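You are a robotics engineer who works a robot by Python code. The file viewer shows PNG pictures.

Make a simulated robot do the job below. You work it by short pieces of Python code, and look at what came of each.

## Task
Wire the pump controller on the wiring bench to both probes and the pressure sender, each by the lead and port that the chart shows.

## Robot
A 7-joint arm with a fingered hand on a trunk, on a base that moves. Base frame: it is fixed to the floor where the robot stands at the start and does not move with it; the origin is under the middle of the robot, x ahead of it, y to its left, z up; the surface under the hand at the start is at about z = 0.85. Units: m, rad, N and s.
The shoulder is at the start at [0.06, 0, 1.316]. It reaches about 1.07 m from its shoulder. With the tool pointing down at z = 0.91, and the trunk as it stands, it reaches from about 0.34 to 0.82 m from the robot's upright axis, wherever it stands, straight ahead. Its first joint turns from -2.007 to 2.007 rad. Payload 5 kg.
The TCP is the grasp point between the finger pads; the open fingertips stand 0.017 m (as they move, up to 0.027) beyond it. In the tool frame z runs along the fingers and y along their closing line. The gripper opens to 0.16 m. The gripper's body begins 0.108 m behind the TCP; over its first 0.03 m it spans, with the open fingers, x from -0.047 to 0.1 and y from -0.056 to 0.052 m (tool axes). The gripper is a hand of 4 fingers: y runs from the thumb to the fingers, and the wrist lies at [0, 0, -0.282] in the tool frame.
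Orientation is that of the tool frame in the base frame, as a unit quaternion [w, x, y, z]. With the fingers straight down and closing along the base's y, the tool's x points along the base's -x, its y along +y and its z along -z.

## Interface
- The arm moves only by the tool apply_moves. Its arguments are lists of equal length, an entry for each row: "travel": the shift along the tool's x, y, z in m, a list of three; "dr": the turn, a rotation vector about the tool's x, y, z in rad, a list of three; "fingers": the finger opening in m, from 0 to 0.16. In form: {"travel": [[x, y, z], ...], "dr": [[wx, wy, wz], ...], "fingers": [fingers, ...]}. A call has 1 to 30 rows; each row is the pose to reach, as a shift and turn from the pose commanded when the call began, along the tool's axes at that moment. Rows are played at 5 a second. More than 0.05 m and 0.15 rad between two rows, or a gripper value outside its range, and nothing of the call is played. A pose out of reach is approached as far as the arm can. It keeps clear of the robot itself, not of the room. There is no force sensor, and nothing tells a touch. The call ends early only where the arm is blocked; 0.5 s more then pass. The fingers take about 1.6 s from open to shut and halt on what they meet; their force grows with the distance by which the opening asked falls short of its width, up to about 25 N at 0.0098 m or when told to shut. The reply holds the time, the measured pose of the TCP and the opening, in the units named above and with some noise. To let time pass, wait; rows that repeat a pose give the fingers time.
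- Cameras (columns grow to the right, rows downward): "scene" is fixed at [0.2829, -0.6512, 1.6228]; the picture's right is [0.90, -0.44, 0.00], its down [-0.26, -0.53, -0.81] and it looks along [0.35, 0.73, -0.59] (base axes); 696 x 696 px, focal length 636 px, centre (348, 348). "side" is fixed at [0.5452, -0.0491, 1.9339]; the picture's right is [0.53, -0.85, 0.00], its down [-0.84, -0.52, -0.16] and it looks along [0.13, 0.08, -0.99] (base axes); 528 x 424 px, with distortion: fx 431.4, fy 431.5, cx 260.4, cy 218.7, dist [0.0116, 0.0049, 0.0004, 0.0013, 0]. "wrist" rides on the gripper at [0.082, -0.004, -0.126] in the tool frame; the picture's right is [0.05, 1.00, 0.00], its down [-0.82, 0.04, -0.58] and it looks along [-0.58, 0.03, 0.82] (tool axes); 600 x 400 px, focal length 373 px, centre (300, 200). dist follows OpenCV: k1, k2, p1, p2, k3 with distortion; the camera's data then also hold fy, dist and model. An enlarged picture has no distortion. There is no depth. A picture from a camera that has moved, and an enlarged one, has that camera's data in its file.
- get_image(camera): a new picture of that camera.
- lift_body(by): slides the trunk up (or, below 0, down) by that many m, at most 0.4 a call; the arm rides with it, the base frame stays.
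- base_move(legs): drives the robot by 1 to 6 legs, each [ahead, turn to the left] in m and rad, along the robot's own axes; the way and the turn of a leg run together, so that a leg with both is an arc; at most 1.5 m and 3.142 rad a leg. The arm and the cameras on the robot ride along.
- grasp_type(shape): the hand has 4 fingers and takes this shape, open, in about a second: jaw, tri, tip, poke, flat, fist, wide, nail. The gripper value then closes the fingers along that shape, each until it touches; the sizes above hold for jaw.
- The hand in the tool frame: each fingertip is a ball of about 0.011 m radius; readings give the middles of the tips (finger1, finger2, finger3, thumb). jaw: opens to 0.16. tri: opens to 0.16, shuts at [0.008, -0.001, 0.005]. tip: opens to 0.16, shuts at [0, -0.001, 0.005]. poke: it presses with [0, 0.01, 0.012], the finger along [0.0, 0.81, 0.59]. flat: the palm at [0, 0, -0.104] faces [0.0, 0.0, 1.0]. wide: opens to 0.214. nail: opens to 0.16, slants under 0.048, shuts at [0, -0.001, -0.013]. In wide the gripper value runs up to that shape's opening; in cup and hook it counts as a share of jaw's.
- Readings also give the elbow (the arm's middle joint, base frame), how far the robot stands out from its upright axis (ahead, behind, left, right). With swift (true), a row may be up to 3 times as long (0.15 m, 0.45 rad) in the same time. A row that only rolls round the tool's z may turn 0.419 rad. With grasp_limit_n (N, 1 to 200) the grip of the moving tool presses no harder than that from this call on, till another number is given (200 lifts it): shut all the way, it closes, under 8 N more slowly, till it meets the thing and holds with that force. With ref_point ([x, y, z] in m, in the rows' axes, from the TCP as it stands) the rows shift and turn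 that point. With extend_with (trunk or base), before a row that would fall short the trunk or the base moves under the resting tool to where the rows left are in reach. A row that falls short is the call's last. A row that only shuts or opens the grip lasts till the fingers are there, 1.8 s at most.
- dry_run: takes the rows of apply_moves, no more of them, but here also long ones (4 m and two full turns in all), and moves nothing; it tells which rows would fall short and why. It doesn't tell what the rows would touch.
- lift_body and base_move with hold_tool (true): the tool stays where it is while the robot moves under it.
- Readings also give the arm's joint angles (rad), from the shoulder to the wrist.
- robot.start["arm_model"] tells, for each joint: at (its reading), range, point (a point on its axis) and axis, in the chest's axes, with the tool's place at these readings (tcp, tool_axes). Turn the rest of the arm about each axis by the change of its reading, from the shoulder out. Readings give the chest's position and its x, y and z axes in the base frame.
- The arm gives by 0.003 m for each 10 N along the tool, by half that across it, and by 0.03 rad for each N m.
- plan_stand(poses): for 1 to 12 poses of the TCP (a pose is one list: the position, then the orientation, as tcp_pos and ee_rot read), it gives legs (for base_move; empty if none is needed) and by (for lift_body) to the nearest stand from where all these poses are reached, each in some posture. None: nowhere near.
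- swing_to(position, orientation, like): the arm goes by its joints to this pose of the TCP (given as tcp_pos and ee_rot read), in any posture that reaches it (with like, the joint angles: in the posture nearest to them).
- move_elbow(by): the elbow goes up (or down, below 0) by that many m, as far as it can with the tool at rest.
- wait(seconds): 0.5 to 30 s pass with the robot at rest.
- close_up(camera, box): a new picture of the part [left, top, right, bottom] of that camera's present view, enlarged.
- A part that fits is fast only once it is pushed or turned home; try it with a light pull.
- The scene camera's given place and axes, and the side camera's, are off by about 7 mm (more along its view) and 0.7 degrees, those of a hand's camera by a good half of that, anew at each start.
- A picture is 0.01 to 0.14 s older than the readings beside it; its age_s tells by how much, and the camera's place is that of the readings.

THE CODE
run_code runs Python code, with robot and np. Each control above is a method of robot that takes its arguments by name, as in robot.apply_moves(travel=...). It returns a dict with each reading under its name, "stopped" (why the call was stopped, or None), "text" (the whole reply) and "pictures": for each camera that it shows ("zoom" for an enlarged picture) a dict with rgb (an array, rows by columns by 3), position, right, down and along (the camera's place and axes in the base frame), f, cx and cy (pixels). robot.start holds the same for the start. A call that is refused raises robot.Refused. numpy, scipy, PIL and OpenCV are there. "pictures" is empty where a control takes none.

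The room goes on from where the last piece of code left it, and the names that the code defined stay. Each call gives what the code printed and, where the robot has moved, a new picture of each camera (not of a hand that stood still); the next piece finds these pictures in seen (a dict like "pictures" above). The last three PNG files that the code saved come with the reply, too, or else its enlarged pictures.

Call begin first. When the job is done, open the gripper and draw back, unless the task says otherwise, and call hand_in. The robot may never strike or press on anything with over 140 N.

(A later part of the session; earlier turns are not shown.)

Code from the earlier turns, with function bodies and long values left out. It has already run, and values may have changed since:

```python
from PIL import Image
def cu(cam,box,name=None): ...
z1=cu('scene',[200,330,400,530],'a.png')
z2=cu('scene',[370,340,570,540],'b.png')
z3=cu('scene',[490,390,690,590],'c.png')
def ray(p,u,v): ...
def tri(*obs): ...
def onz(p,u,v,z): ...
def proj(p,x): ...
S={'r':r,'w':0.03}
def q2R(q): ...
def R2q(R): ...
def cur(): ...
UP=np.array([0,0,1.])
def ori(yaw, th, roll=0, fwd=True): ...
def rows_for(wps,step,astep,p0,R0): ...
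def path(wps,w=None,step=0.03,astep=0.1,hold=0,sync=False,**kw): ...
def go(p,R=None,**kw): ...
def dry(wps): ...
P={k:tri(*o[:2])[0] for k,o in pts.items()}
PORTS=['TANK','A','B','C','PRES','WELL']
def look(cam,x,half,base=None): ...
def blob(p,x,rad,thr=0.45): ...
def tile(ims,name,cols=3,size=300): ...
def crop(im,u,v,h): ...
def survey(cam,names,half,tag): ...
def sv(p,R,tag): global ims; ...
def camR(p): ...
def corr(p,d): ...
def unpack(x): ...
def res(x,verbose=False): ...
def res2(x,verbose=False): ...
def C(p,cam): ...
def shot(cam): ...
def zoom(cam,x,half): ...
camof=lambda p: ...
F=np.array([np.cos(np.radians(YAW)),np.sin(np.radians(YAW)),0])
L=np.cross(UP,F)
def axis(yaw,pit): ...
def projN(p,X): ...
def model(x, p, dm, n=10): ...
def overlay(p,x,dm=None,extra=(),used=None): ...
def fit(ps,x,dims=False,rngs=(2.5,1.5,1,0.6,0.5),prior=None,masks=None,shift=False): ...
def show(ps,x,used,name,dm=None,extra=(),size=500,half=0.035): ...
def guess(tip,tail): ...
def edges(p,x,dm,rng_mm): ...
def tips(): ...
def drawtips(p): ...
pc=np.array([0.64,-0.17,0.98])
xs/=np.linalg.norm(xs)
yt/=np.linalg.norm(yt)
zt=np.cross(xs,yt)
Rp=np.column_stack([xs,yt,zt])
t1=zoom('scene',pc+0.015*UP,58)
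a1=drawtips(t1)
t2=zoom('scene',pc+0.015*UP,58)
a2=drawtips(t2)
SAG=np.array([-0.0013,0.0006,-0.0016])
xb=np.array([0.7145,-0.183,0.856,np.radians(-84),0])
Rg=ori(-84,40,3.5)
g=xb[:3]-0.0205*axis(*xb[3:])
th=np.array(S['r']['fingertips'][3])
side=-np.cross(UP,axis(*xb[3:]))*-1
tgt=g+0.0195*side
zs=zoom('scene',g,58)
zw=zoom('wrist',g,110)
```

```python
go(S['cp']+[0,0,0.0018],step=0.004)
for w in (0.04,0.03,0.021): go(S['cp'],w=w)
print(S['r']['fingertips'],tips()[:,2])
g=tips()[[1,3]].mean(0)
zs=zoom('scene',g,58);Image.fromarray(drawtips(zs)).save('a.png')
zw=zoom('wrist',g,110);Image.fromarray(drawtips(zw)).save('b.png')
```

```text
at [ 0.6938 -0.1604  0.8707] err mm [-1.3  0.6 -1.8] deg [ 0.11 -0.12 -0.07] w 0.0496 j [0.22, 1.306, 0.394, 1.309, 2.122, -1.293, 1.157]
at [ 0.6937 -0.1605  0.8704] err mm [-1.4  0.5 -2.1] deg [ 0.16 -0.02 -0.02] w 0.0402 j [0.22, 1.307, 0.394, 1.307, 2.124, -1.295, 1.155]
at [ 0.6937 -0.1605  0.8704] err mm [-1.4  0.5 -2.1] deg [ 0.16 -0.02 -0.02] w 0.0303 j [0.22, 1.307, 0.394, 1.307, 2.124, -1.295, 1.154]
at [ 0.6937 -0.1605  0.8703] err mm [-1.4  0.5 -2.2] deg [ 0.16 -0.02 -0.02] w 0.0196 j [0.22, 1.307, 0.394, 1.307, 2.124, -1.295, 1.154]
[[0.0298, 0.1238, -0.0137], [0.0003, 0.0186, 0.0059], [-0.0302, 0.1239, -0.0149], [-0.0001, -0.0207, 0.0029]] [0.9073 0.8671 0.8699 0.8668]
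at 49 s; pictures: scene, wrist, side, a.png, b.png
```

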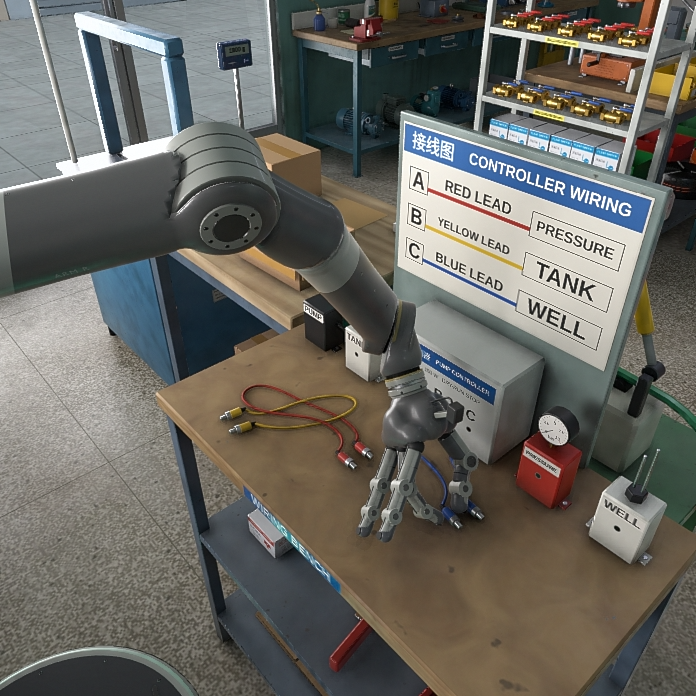

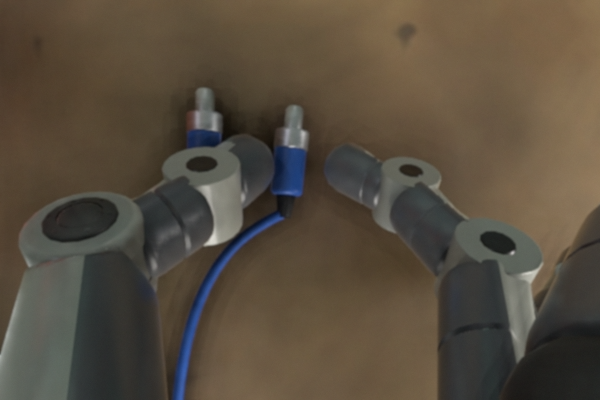

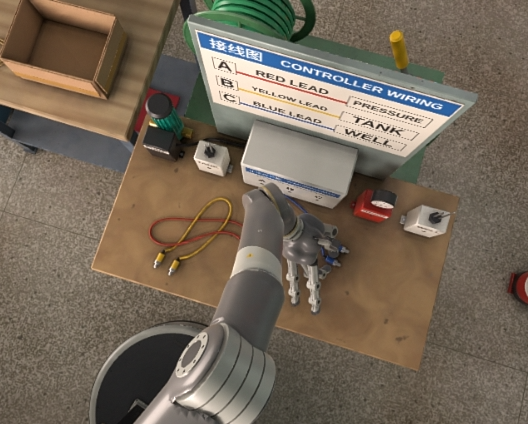

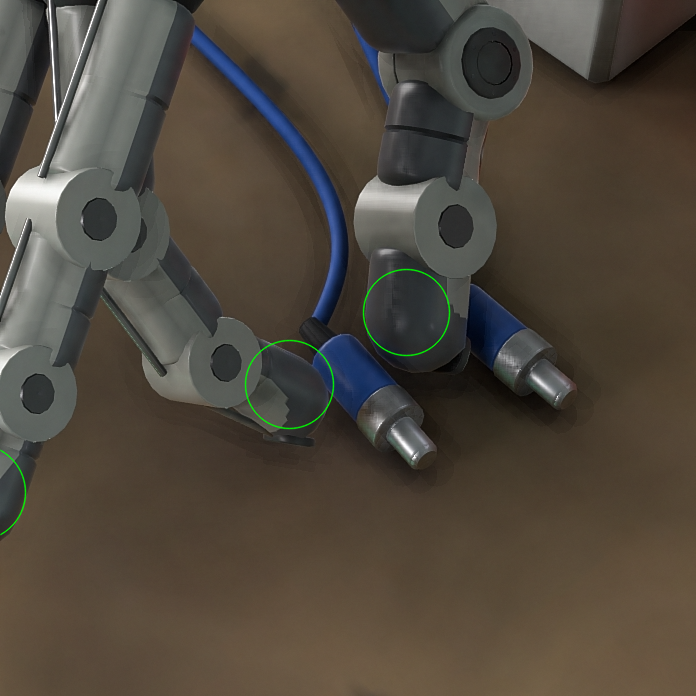

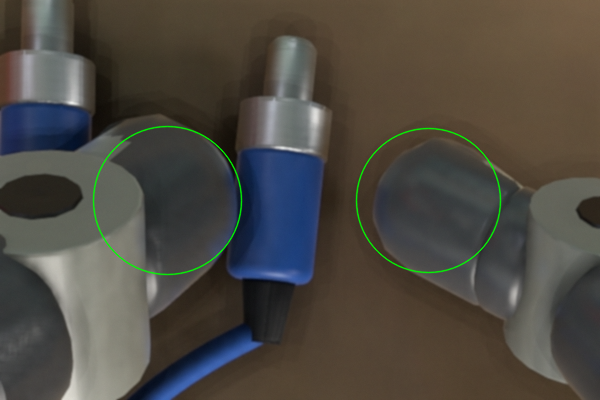

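```python
print('finger2',tri((zw,441,205),(zs,293,391)),tips()[1])
print('b1 tip',tri((zw,294,38),(zs,425,458)),'tail',tri((zw,265,342),(zs,309,325)))
t_,_=tri((zw,294,38),(zs,425,458));e_,_=tri((zw,265,342),(zs,309,325))
x,_,used=fit([zw,zs],guess(t_,e_),rngs=(2,1.5,1,0.6,0.5));print(x,np.degrees(x[3:]),[u.mean() for u in used]);show([zw,zs],x,used,'a.png')
go(S['cp']+[0,0,0.05],w=0.026,step=0.01,hold=1)
zs2=zoom('scene',g,70);Image.fromarray(zs2['rgb']).save('b.png')
```

```text
finger2 (array([ 0.6744, -0.1671,  0.8663]), [0.0015, 0.0015]) [ 0.6754 -0.1665  0.8671]
b1 tip (array([ 0.6991, -0.1922,  0.8547]), [0.0003, 0.0003]) tail (array([ 0.6968, -0.1426,  0.8528]), [0.001, 0.001])
[ 0.6983 -0.1793  0.8554 -1.5244  0.0085] [-87.3399   0.4894] [np.float64(0.7777777777777778), np.float64(0.5833333333333334)]
at [ 0.6944 -0.1614  0.9222] err mm [-0.7 -0.4 -0.3] deg [0.18 0.01 0.05] w 0.026 j [0.236, 1.201, 0.408, 1.375, 2.175, -1.323, 1.131]
at 51 s; pictures: scene, wrist, side, a.png, b.png
```

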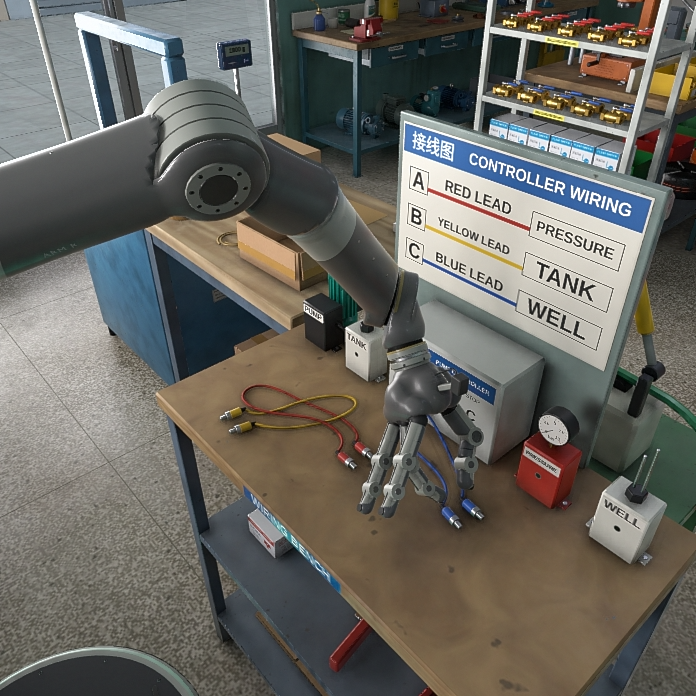

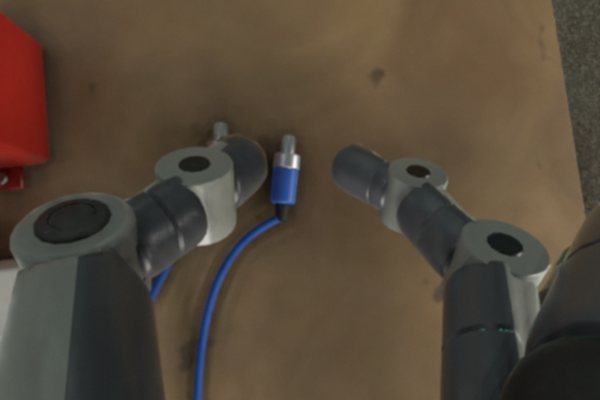

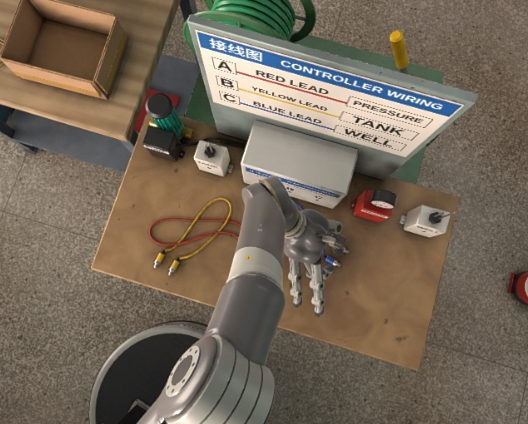

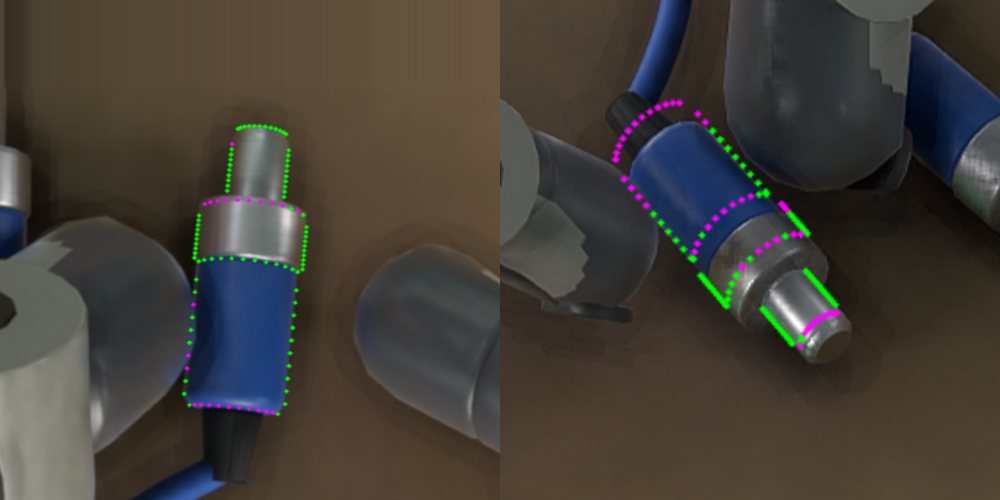

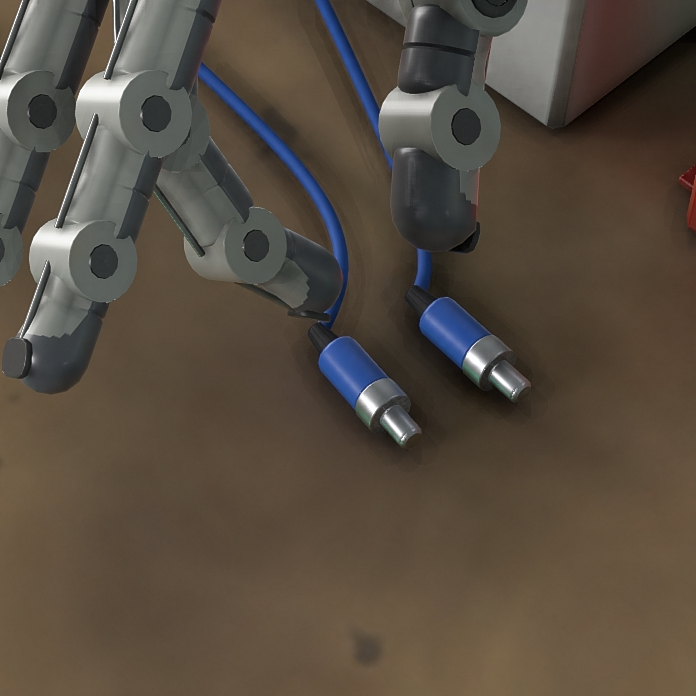

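```python
def fit_table(cam,x0,half=None,name=None,rngs=(4,3,2,1.5,1,0.6,0.5)):
    half=half or {'wrist':90,'scene':58,'side':44}[cam]
    p=zoom(cam,x0[:3]-0.008*axis(*x0[3:]),half);g=np.array(x0);g[2]=0.856;g[4]=0
    x,_,used=fit([p],g,rngs=rngs,prior=[.01,.01,1e-5,.3,1e-4])
    print(cam,x[:3],np.degrees(x[3]).round(1),'used',used[0].mean().round(2))
    if name: show([p],x,used,name)
    return x,p
xb,zw=fit_table('wrist',x,name='a.png')
a=axis(*xb[3:]);side=np.cross(UP,a)
Rg=ori(np.degrees(xb[3]),40,3.5)
g=xb[:3]-0.0215*a
th=np.array(S['r']['fingertips'][3])
tgt=g+0.0175*side;tgt[2]=0.880
go(tgt-Rg@th-SAG,Rg,step=0.015,hold=1)
go(S['cp']+[0,0,-0.011]-0.001*side,step=0.004,hold=1);print(tips())
go(S['cp']-0.028*side+[0,0,-0.002],step=0.005,hold=1);print(tips())
g=tips()[[1,3]].mean(0)
zs=zoom('scene',g,58);Image.fromarray(drawtips(zs)).save('b.png')
```

```text
wrist [ 0.6984 -0.1797  0.856 ] -87.6 used 0.92
at [ 0.6898 -0.1565  0.8852] err mm [-0.5  0.2 -1. ] deg [0.36 0.1  0.35] w 0.026 j [0.204, 1.286, 0.384, 1.297, 2.206, -1.333, 1.171]
at [ 0.6865 -0.156   0.8733] err mm [-2.8  0.8 -1.9] deg [0.36 0.1  0.35] w 0.026 j [0.199, 1.307, 0.377, 1.283, 2.197, -1.323, 1.175]
[[ 0.5656 -0.1761  0.9105]
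 [ 0.6627 -0.1614  0.8696]
 [ 0.56   -0.1303  0.8732]
 [ 0.7124 -0.1572  0.8686]]
at [ 0.6601 -0.1567  0.8721] err mm [-1.2  1.3 -1.1] deg [0.28 0.11 0.17] w 0.0264 j [0.215, 1.267, 0.368, 1.403, 2.15, -1.285, 1.243]
[[ 0.5392 -0.1763  0.9094]
 [ 0.6362 -0.162   0.8684]
 [ 0.5336 -0.1306  0.872 ]
 [ 0.686  -0.1579  0.8674]]
at 55 s; pictures: scene, wrist, side, a.png, b.png
```

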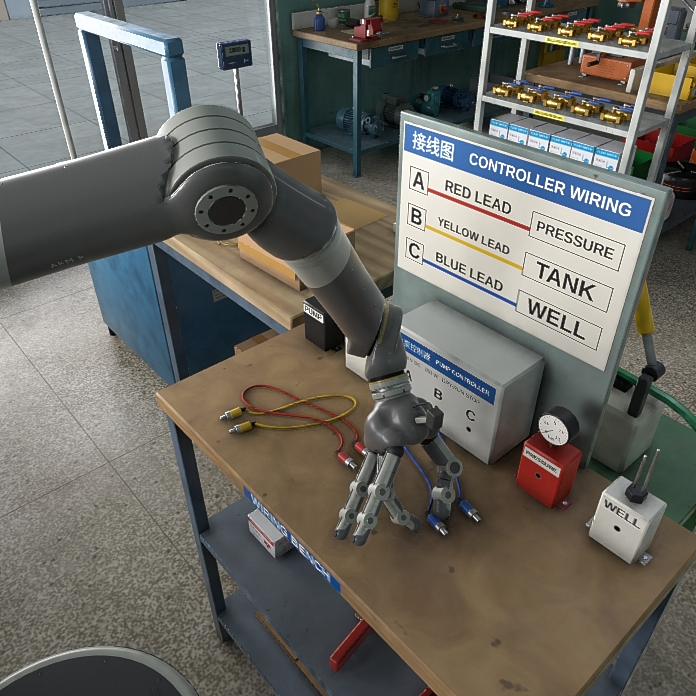

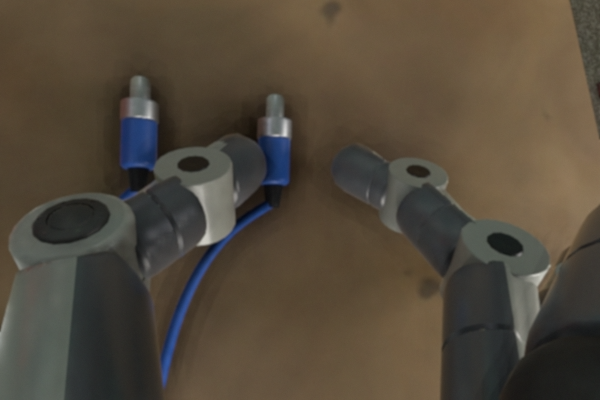

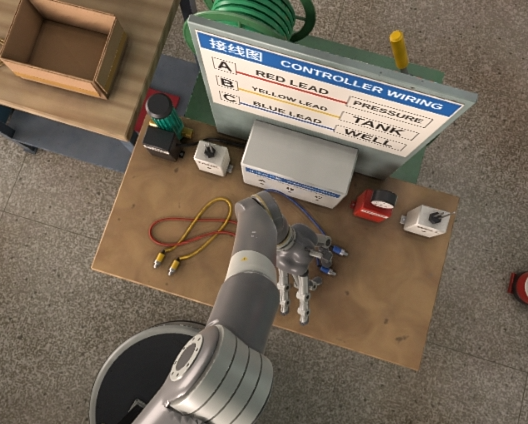

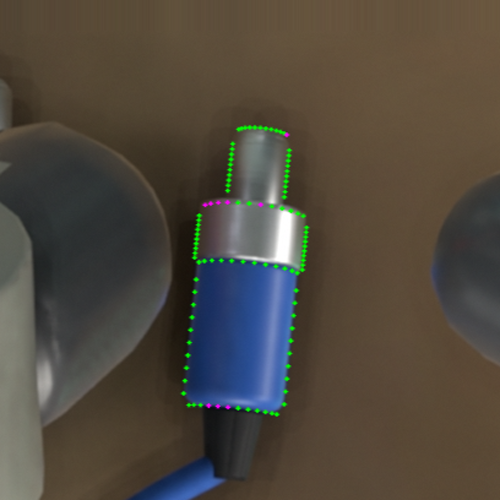

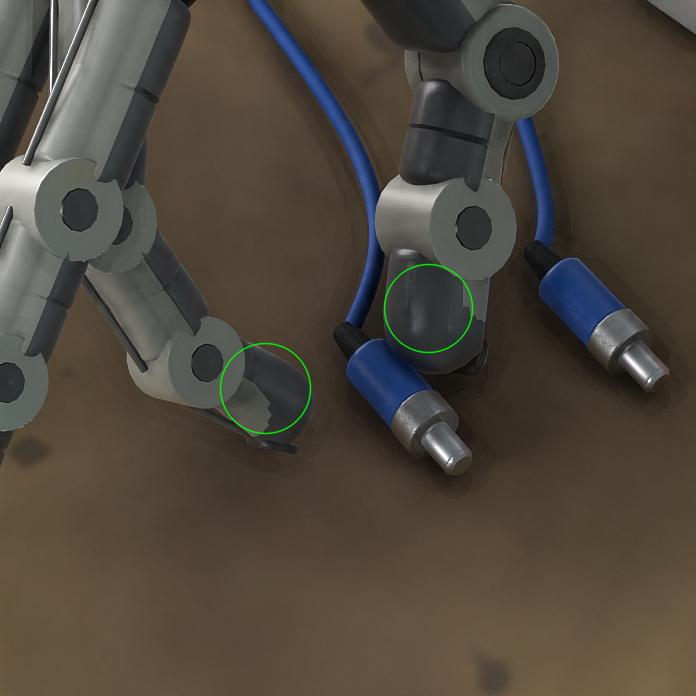

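```python
go(S['cp']+0.008*side,step=0.005,hold=1)
x=np.array([0.671,-0.181,0.856,np.radians(-85),0])
xb,zw=fit_table('wrist',x,name='a.png')
a=axis(*xb[3:]);side=np.cross(UP,a)
mid=tips()[[1,3]].mean(0);print('pinch rel collar: along',(mid-xb[:3])@a,'side',(mid-xb[:3])@side)
for i in range(4):
    go(S['cp']+[0,0,-0.002],step=0.004,hold=1);print(tips()[:,2])
g=tips()[[1,3]].mean(0)
zs=zoom('scene',g,58);Image.fromarray(drawtips(zs)).save('b.png')
zw=zoom('wrist',g,110);Image.fromarray(drawtips(zw)).save('c.png')
```

```text
at [ 0.667  -0.1561  0.8716] err mm [-2.3  1.5 -1.6] deg [0.29 0.17 0.33] w 0.0252 j [0.209, 1.279, 0.372, 1.37, 2.164, -1.295, 1.225]
wrist [ 0.6735 -0.1807  0.856 ] -89.4 used 0.81
pinch rel collar: along -0.020755833809157406 side -0.005743382082670038
at [ 0.6672 -0.1561  0.8714] err mm [-2.1  1.5  0.2] deg [0.18 0.07 0.28] w 0.0259 j [0.209, 1.281, 0.372, 1.37, 2.162, -1.295, 1.227]
[0.9086 0.8677 0.8712 0.8672]
at [ 0.6685 -0.156   0.87  ] err mm [-0.8  1.6  0.8] deg [ 0.11 -0.07  0.16] w 0.026 j [0.208, 1.281, 0.37, 1.368, 2.161, -1.293, 1.23]
[0.907  0.8662 0.8695 0.866 ]
at [ 0.67   -0.1575  0.8695] err mm [0.7 0.1 2.3] deg [ 0.04 -0.3   0.24] w 0.0257 j [0.206, 1.285, 0.368, 1.365, 2.157, -1.292, 1.232]
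[0.906  0.8656 0.8684 0.8656]
at [ 0.6699 -0.1575  0.8693] err mm [0.6 0.1 4.1] deg [-0.04 -0.59  0.18] w 0.026 j [0.206, 1.283, 0.367, 1.37, 2.152, -1.286, 1.237]
[0.9052 0.8653 0.8675 0.8655]
at 58 s; pictures: scene, wrist, side, a.png, b.png, c.png
```

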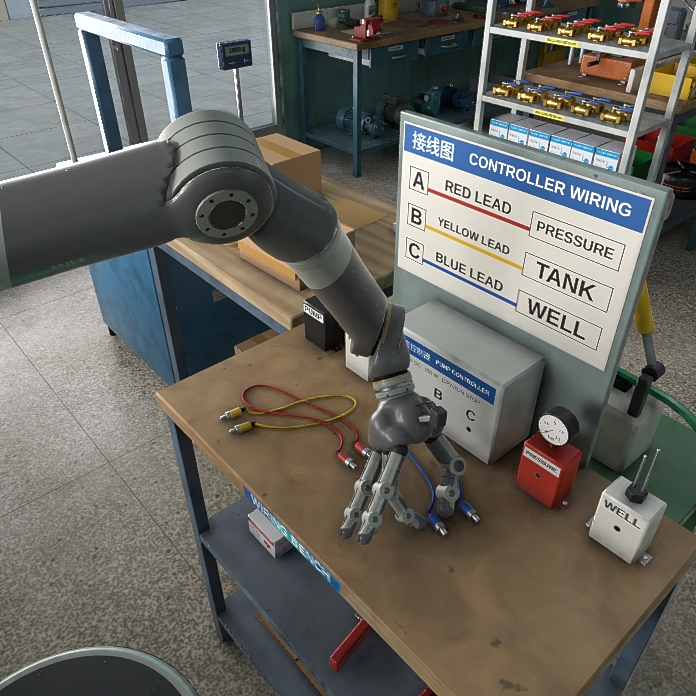

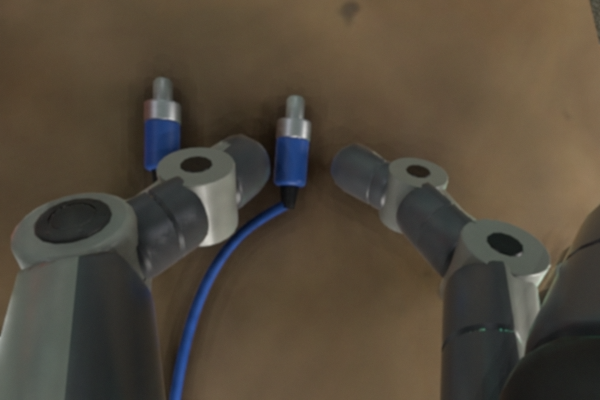

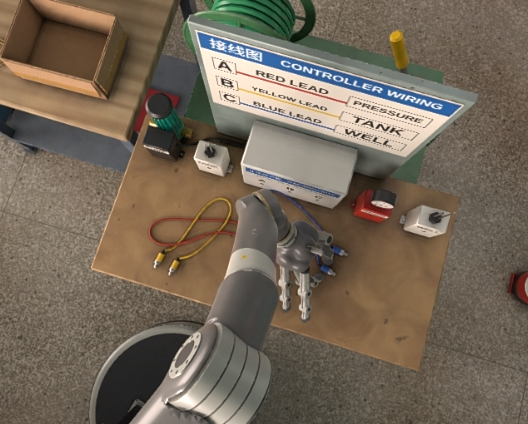

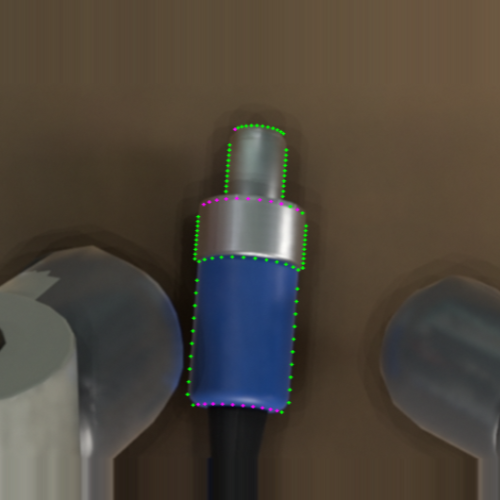

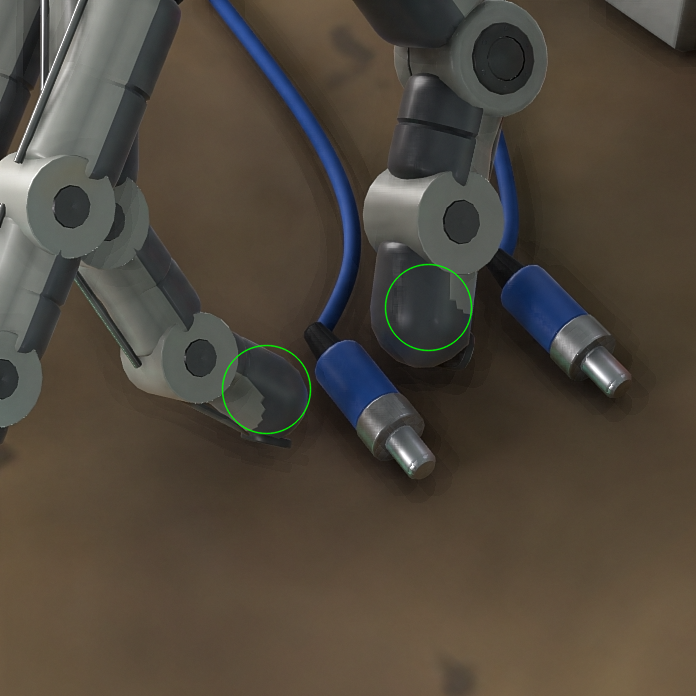

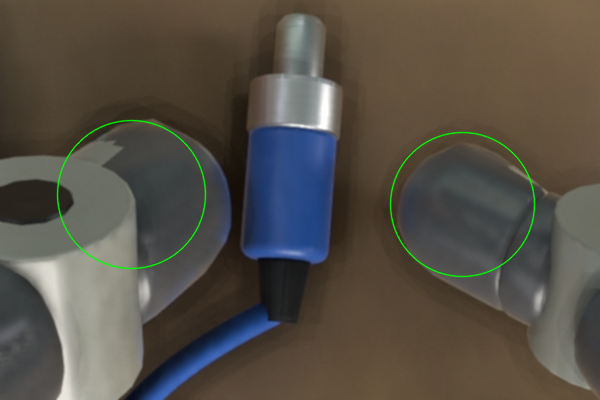

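```python
go(S['cp']+[0.002,0,0.0042],step=0.005,hold=1)
go(S['cp'],w=0.018)
go(S['cp'],w=0.0,grasp_limit_n=10,hold=2);print(S['r']['fingertips'])
g=tips()[[1,3]].mean(0)
zs=zoom('scene',g,58);zw=zoom('wrist',g,110)
go(S['cp']+[0,0,0.03],step=0.005,hold=2);print(S['r']['fingertips'])
g=tips()[[1,3]].mean(0)
zs2=zoom('scene',g,58);zw2=zoom('wrist',g,110)
tile([zs['rgb'],zs2['rgb']],'a.png',2,600);tile([zw['rgb'],zw2['rgb']],'b.png',2,600)
```

```text
at [ 0.6695 -0.1565  0.8714] err mm [-1.8  1.1  2. ] deg [ 0.11 -0.07  0.16] w 0.0243 j [0.206, 1.283, 0.368, 1.363, 2.164, -1.295, 1.225]
at [ 0.6685 -0.156   0.8706] err mm [-2.8  1.6  1.2] deg [0.18 0.07 0.28] w 0.0169 j [0.206, 1.285, 0.37, 1.36, 2.166, -1.297, 1.222]
at [ 0.6711 -0.1557  0.8703] err mm [-0.2  1.9  0.9] deg [0.03 0.06 0.29] w 0.0029 j [0.206, 1.285, 0.37, 1.358, 2.168, -1.297, 1.22]
[[0.0296, 0.1077, -0.0029], [-0.0005, 0.011, 0.0054], [-0.0304, 0.1077, -0.0031], [-0.0001, -0.0133, 0.0034]]
at [ 0.6693 -0.1558  0.8981] err mm [-2.   1.8 -1.3] deg [0.1  0.14 0.26] w 0.0 j [0.216, 1.223, 0.377, 1.403, 2.192, -1.309, 1.208]
[[0.0297, 0.0952, 0.0046], [-0.0007, 0.0081, 0.0053], [-0.0296, 0.0951, 0.0044], [0.0002, -0.01, 0.0021]]
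at 64 s; pictures: scene, wrist, side, a.png, b.png
```

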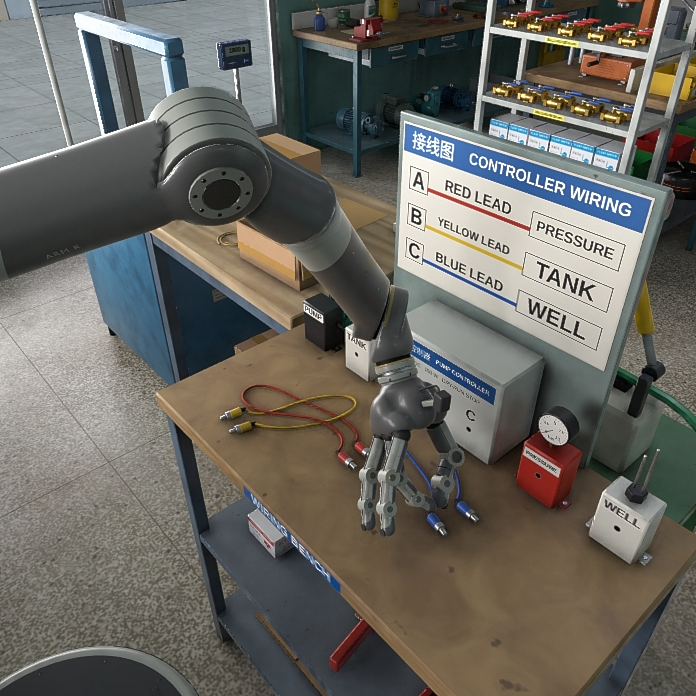

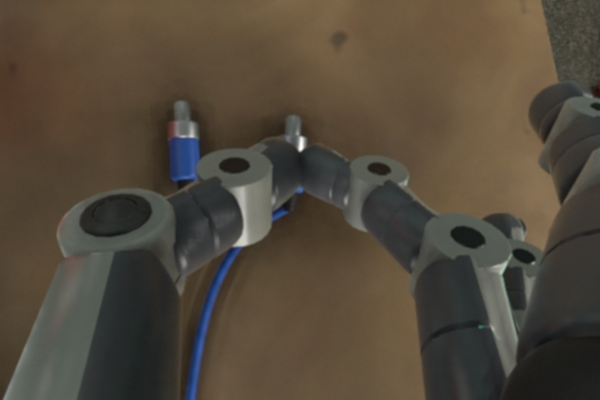

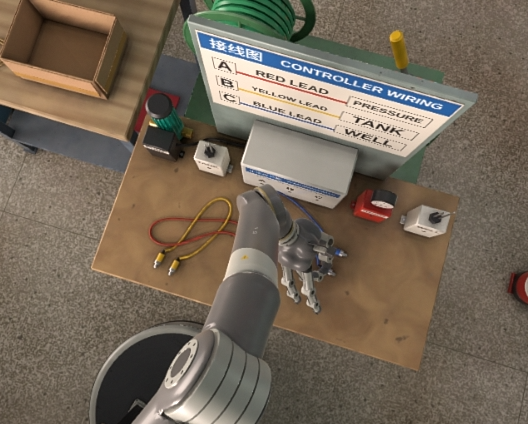

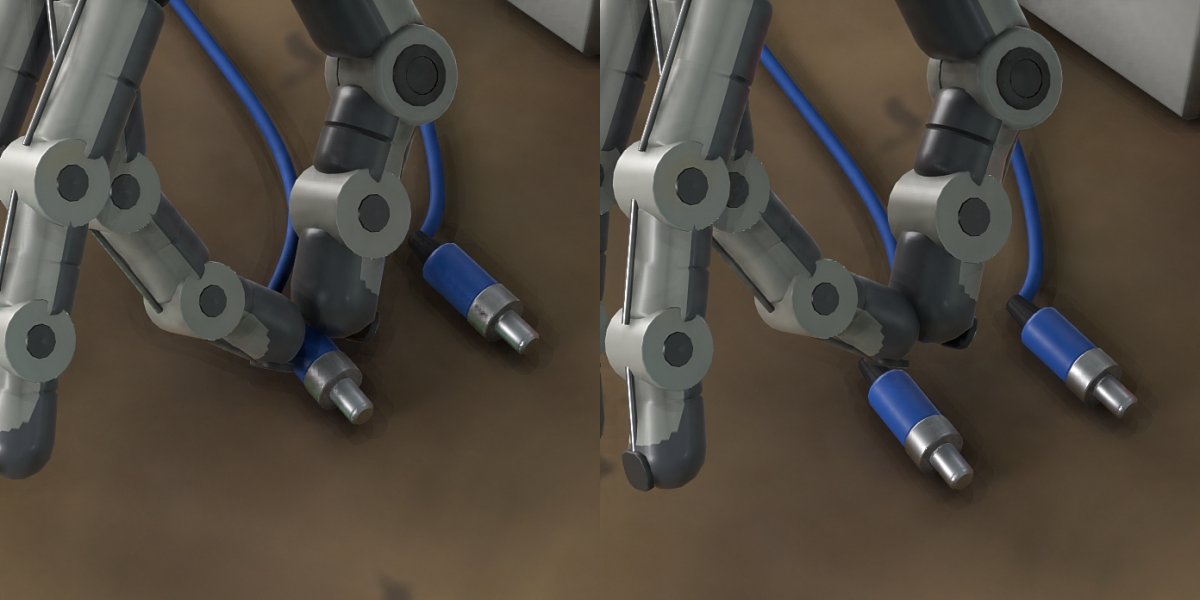

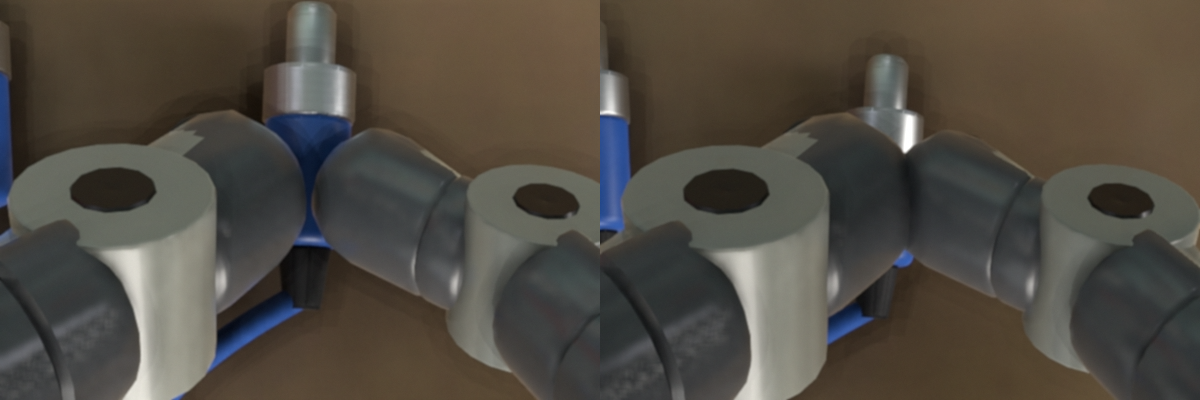

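```python
go(S['cp'],w=0.024,hold=1)
xb,zw=fit_table('wrist',xb,name='a.png')
a=axis(*xb[3:]);side=np.cross(UP,a)
Rg=ori(np.degrees(xb[3]),40,2.0)
g=xb[:3]-0.020*a
PIN=np.array([0,-0.001,0.0045])
tgt=g.copy();tgt[2]=0.872
go(tgt-Rg@PIN-SAG,Rg,step=0.01,hold=1)
go(S['cp']+[0,0,-0.011],step=0.003,hold=1);print(tips()[:,2])
go(S['cp'],w=0.015,grasp_limit_n=25);print(S['r']['fingertips'])
go(S['cp'],w=0.008,hold=1);print(S['r']['fingertips'],tips()[:,2])
g=tips()[[1,3]].mean(0)
zs=zoom('scene',g,58);zw=zoom('wrist',g,110)
go(S['cp']+[0,0,0.018],step=0.003,hold=2);print(S['r']['fingertips'])
g=tips()[[1,3]].mean(0)
zs2=zoom('scene',g,58);zw2=zoom('wrist',g,110)
tile([zs['rgb'],zs2['rgb']],'a.png',2,600);tile([zw['rgb'],zw2['rgb']],'b.png',2,600)
```

```text
at [ 0.6693 -0.1558  0.8981] err mm [-2.   1.8 -1.3] deg [0.1  0.14 0.26] w 0.0222 j [0.215, 1.223, 0.377, 1.401, 2.192, -1.309, 1.208]
wrist [ 0.6711 -0.1796  0.856 ] -88.6 used 0.82
at [ 0.6702 -0.1563  0.8764] err mm [-0.7  1.  -0.7] deg [-0.1   0.07  0.25] w 0.0222 j [0.204, 1.272, 0.368, 1.375, 2.159, -1.292, 1.258]
at [ 0.6708 -0.157   0.871 ] err mm [-0.1  0.3  4.9] deg [-0.34 -0.49  0.37] w 0.0228 j [0.199, 1.286, 0.358, 1.367, 2.145, -1.279, 1.271]
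[0.9048 0.8664 0.8661 0.8672]
at [ 0.671  -0.1561  0.8687] err mm [0.1 1.2 2.6] deg [-0.27 -0.26  0.29] w 0.0155 j [0.199, 1.288, 0.36, 1.363, 2.149, -1.283, 1.265]
[[0.0302, 0.1236, -0.0144], [0.0004, 0.0211, 0.0085], [-0.0297, 0.1272, -0.0155], [0.0002, -0.0183, 0.0025]]
at [ 0.6715 -0.156   0.8686] err mm [0.6 1.3 2.5] deg [-0.2   0.33  0.25] w 0.0082 j [0.201, 1.292, 0.363, 1.356, 2.157, -1.29, 1.255]
[[0.0306, 0.108, -0.002], [0.0002, 0.0114, 0.0042], [-0.0301, 0.1143, -0.0063], [0.0003, -0.0127, 0.003]] [0.8943 0.866  0.8586 0.866 ]
at [ 0.6685 -0.1578  0.8822] err mm [-2.4 -0.5 -1.9] deg [-0.1   0.07  0.25] w 0.0096 j [0.206, 1.255, 0.365, 1.389, 2.164, -1.288, 1.255]
[[0.0305, 0.1243, -0.0145], [-0.0004, 0.0143, 0.0055], [-0.0297, 0.1253, -0.0148], [-0.0003, -0.0164, 0.0041]]
at 72 s; pictures: scene, wrist, side, a.png, b.png
```

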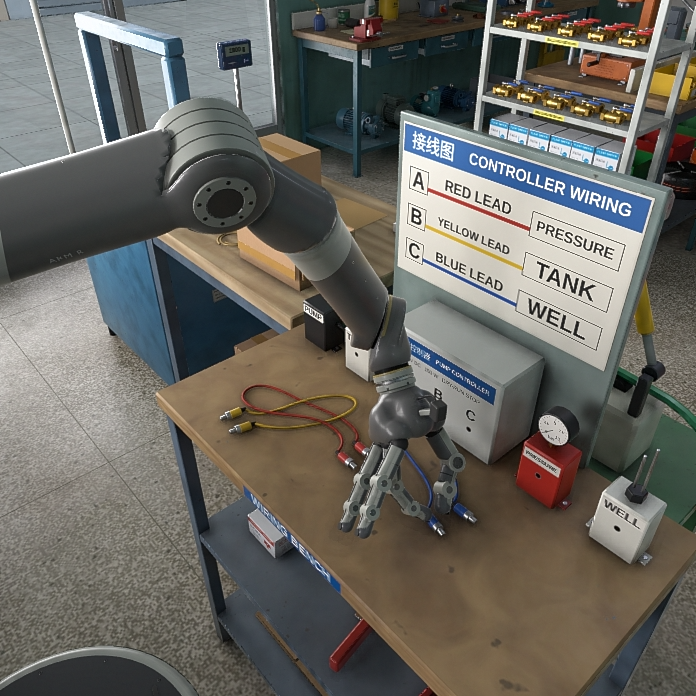

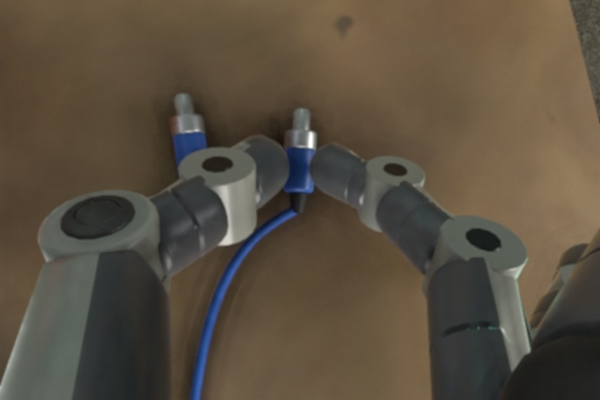

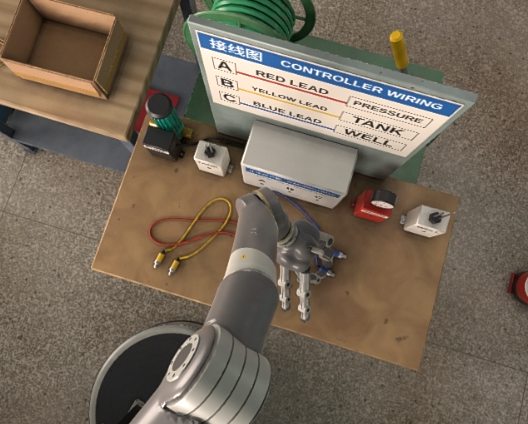

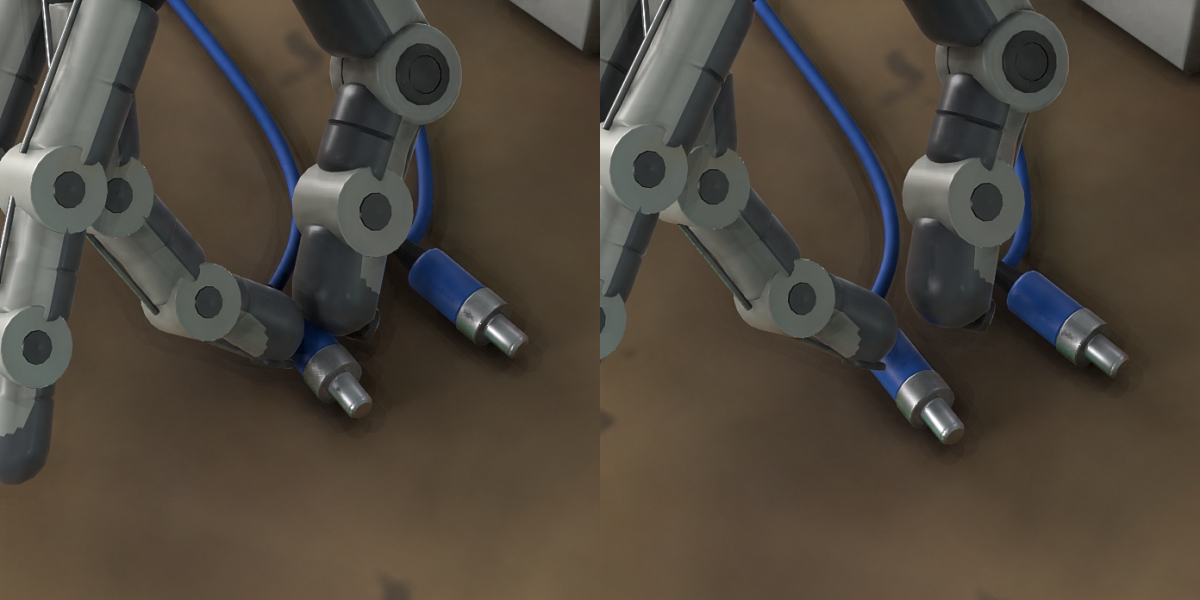

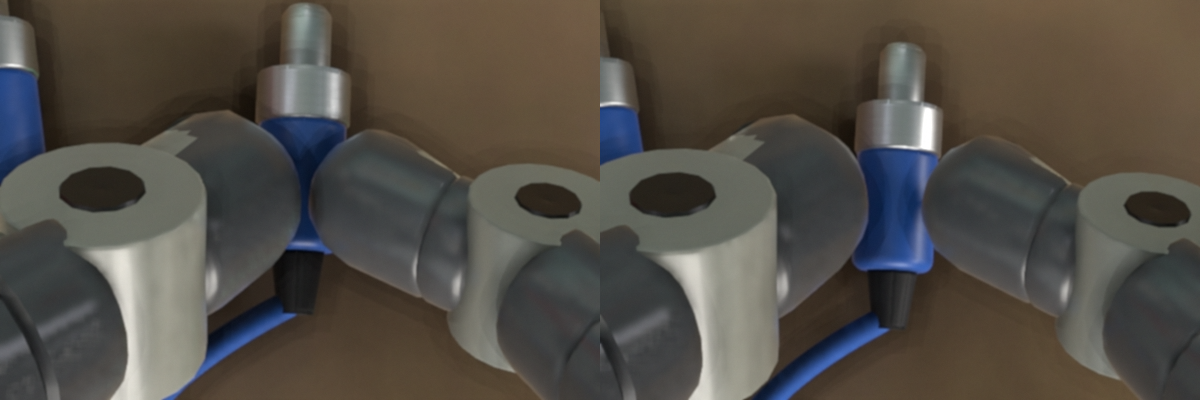

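```python
import io,contextlib
def quiet(f,*a,**k):
    b=io.StringIO()
    with contextlib.redirect_stdout(b): ok=f(*a,**k)
    if not ok: print(b.getvalue())
    return ok
go(S['cp']+[0,0,0.04],w=0.016)
def touch(xy,R,pin,z0=0.870,n=8):
    t=np.array([xy[0],xy[1],0.90]);quiet(go,t-R@pin-SAG,R)
    t[2]=z0;quiet(go,t-R@pin-SAG,R,step=0.01,hold=1);out=[]
    for i in range(n):
        quiet(go,S['cp']-[0,0,0.0015],hold=1);p,RR=cur();out.append(((p+RR@pin)[2],(p-S['cp'])[2]))
        if out[-1][1]>0.0022: break
    print(np.round(np.array(out).T*1000,1),S['r']['fingertips'])
    z=zoom('scene',tips()[[1,3]].mean(0),58);quiet(go,S['cp']+[0,0,0.03]);return z['rgb']
ims=[]
for th in (40,20,0):
    print('tip',th);ims.append(touch((0.62,-0.27),ori(-60,th,2 if th==40 else 0),PIN))
S['r']=robot.grasp_type(shape='nail');quiet(go,S['cp'],w=0.016)
PINN=np.array([0,-0.001,-0.013])
for th in (0,20):
    print('nail',th);ims.append(touch((0.62,-0.27),ori(-60,th,3),PINN))
tile(ims,'a.png',3,400)
```

```text
at [ 0.669  -0.1578  0.9231] err mm [-1.9 -0.5 -1. ] deg [-0.1   0.07  0.25] w 0.0169 j [0.234, 1.175, 0.396, 1.445, 2.189, -1.323, 1.243]
tip 40
[[868.5 867.5 867.6 867.2 866.3]
 [ -1.6  -1.1   0.5   1.6   2.2]] [[0.0301, 0.125, -0.0148], [-0.0004, 0.0185, 0.006], [-0.0297, 0.1253, -0.0148], [-0.0004, -0.0189, 0.0032]]
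tip 20
[[869.2 867.5 866.4 866.  866.1 866.2]
 [ -0.9  -1.1  -0.7   0.4   2.    3.6]] [[0.0301, 0.125, -0.0148], [-0.0004, 0.0185, 0.006], [-0.0297, 0.1253, -0.0148], [0.0002, -0.0208, 0.0042]]
tip 0
[[869.3 867.4 866.5 865.  864.6 863.4 863.6]
 [ -0.8  -1.2  -0.6  -0.6   0.5   0.8   2.5]] [[0.0301, 0.125, -0.0148], [-0.0004, 0.0185, 0.006], [-0.0297, 0.1253, -0.0148], [-0.0005, -0.0203, 0.0045]]
nail 0
[[868.4 866.9 865.8 864.4 863.5 862.2 862.1 860.9]
 [ -1.7  -1.7  -1.3  -1.2  -0.6  -0.4   1.    1.3]] [[0.0302, 0.1239, -0.0153], [-0.0004, 0.0182, -0.0117], [-0.03, 0.1258, -0.0148], [0.0005, -0.0201, -0.0145]]
nail 20
[[869.8 868.2 866.4 864.  864.4 862.6 862.7 862.4]
 [ -0.3  -0.4  -0.7  -1.6   0.3   0.    1.5   2.7]] [[0.0302, 0.1239, -0.0153], [-0.0004, 0.0182, -0.0117], [-0.03, 0.1258, -0.0148], [-0.0003, -0.0191, -0.015]]
at 112 s; pictures: scene, wrist, side, a.png
```

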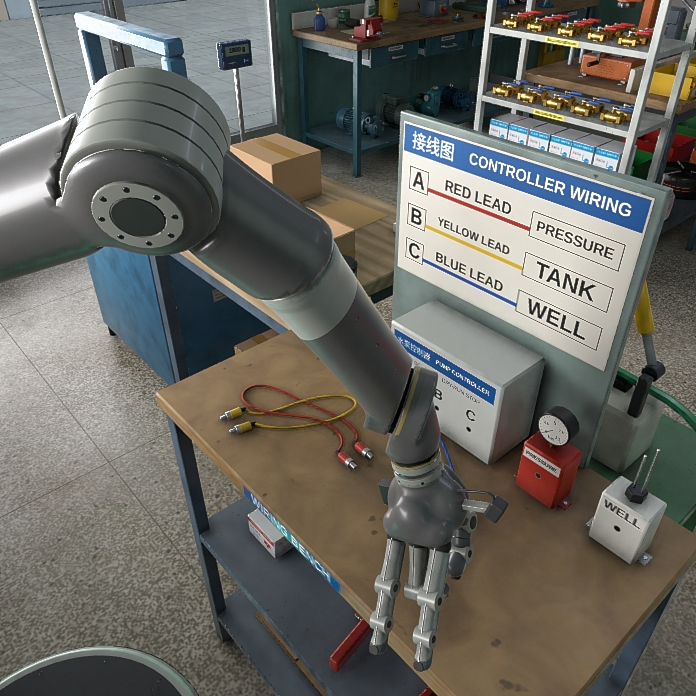

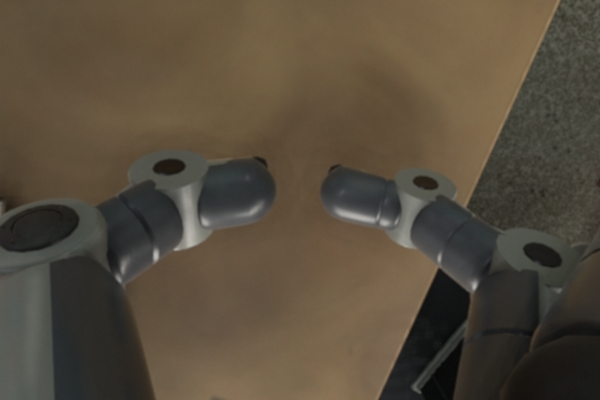

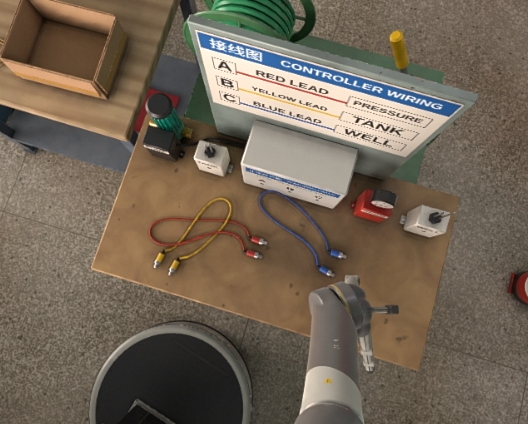

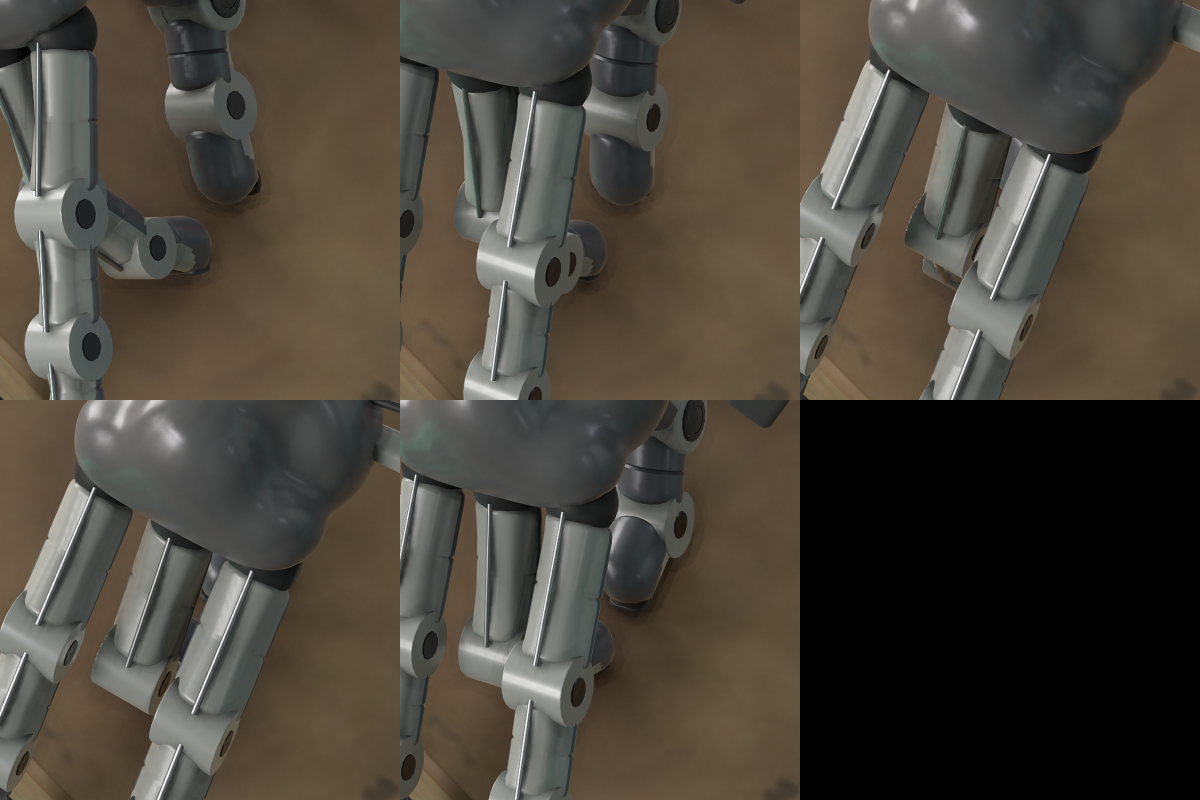

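```python
go([0.62,-0.25,0.97],ori(-60,20,0))
S['r']=robot.grasp_type(shape='tri');print(S['r']['fingertips'])
go(S['cp'],w=0.014,hold=2);print(S['r']['fingertips'])
def onplane(p,u,v,p0,n):
    o,d=ray(p,u,v);return o+d*((p0-o)@n)/(d@n)
O=P['B'].copy();O[2]=0
def loc(X): X=np.array(X);return np.array([(X-O)@F,(X-O)@L,X[2]])
def wor(f,l,z): return O+F*f+L*l+UP*z
z2c,z3c=C(z2,'scene'),C(z3,'scene')
for n,(p,u,v) in {'ctlTR':(z2c,463,163),'ctlBR':(z2c,416,434),'ctlBL':(z2c,65,194),'presTL':(z3c,120,183),'presTR':(z3c,250,265),'presBR':(z3c,215,412),'wellTL':(z3c,392,357),'wellTR':(z3c,548,460),'wellBR':(z3c,492,606)}.items():
    print(n,loc(onplane(p,u,v,O,F)))
for k in PORTS: print(k,loc(P[k]))
s0=C(robot.start['pictures']['scene'],'scene');d0=C(robot.start['pictures']['side'],'side')
for n,(p,u,v) in {'FL':(s0,156,392),'front':(s0,455,696),'FLs':(d0,92,268),'FRs':(d0,418,371),'BRs':(d0,459,197)}.items(): print(n,loc(onz(p,u,v,0.8495)))
z1c=C(z1,'scene')
for u,v in((0,368),(150,520),(322,692)): print(loc(onz(z1c,u,v,0.8495)))
```

```text
at [ 0.622  -0.2486  0.9689] err mm [ 2.   1.4 -1.1] deg [-0.26  0.1   0.17] w 0.0155 j [0.705, 0.887, 0.501, 1.806, 2.032, -0.709, 0.368]
[[0.0295, 0.0919, 0.0061], [-0.0003, 0.0843, 0.008], [-0.03, 0.1258, -0.0148], [-0.0001, -0.0881, 0.0065]]
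at [ 0.622  -0.2487  0.9687] err mm [ 2.   1.3 -1.3] deg [-0.2   0.19  0.16] w 0.0127 j [0.705, 0.888, 0.501, 1.805, 2.033, -0.709, 0.367]
[[0.0297, 0.0169, 0.007], [0.0, 0.0173, 0.0071], [-0.0303, 0.12, -0.0108], [-0.0001, -0.0198, 0.0037]]
ctlTR [-0.     -0.1192  1.0193]
ctlBR [ 0.     -0.1204  0.8551]
ctlBL [-0.      0.1159  0.8525]
presTL [ 0.     -0.1724  0.9435]
presTR [-0.     -0.2374  0.9442]
presBR [-0.     -0.2399  0.8542]
wellTL [ 0.     -0.3027  0.9437]
wellTR [-0.     -0.3685  0.9423]
wellBR [-0.     -0.3705  0.8535]
TANK [0.0002 0.2063 0.8987]
A [0.     0.0707 0.8987]
B [0.     0.     0.8987]
C [-0.0001 -0.0701  0.8987]
PRES [ 0.     -0.2056  0.8988]
WELL [ 0.0001 -0.3364  0.8987]
FL [-0.3195  0.4174  0.8495]
front [-0.3201 -0.325   0.8495]
FLs [-0.3177  0.4168  0.8495]
FRs [-0.3219 -0.4194  0.8495]
BRs [ 0.1246 -0.4197  0.8495]
[-0.3183  0.2586  0.8495]
[-0.3183  0.1245  0.8495]
[-0.3176 -0.0059  0.8495]
at 118 s; pictures: scene, wrist, side
```

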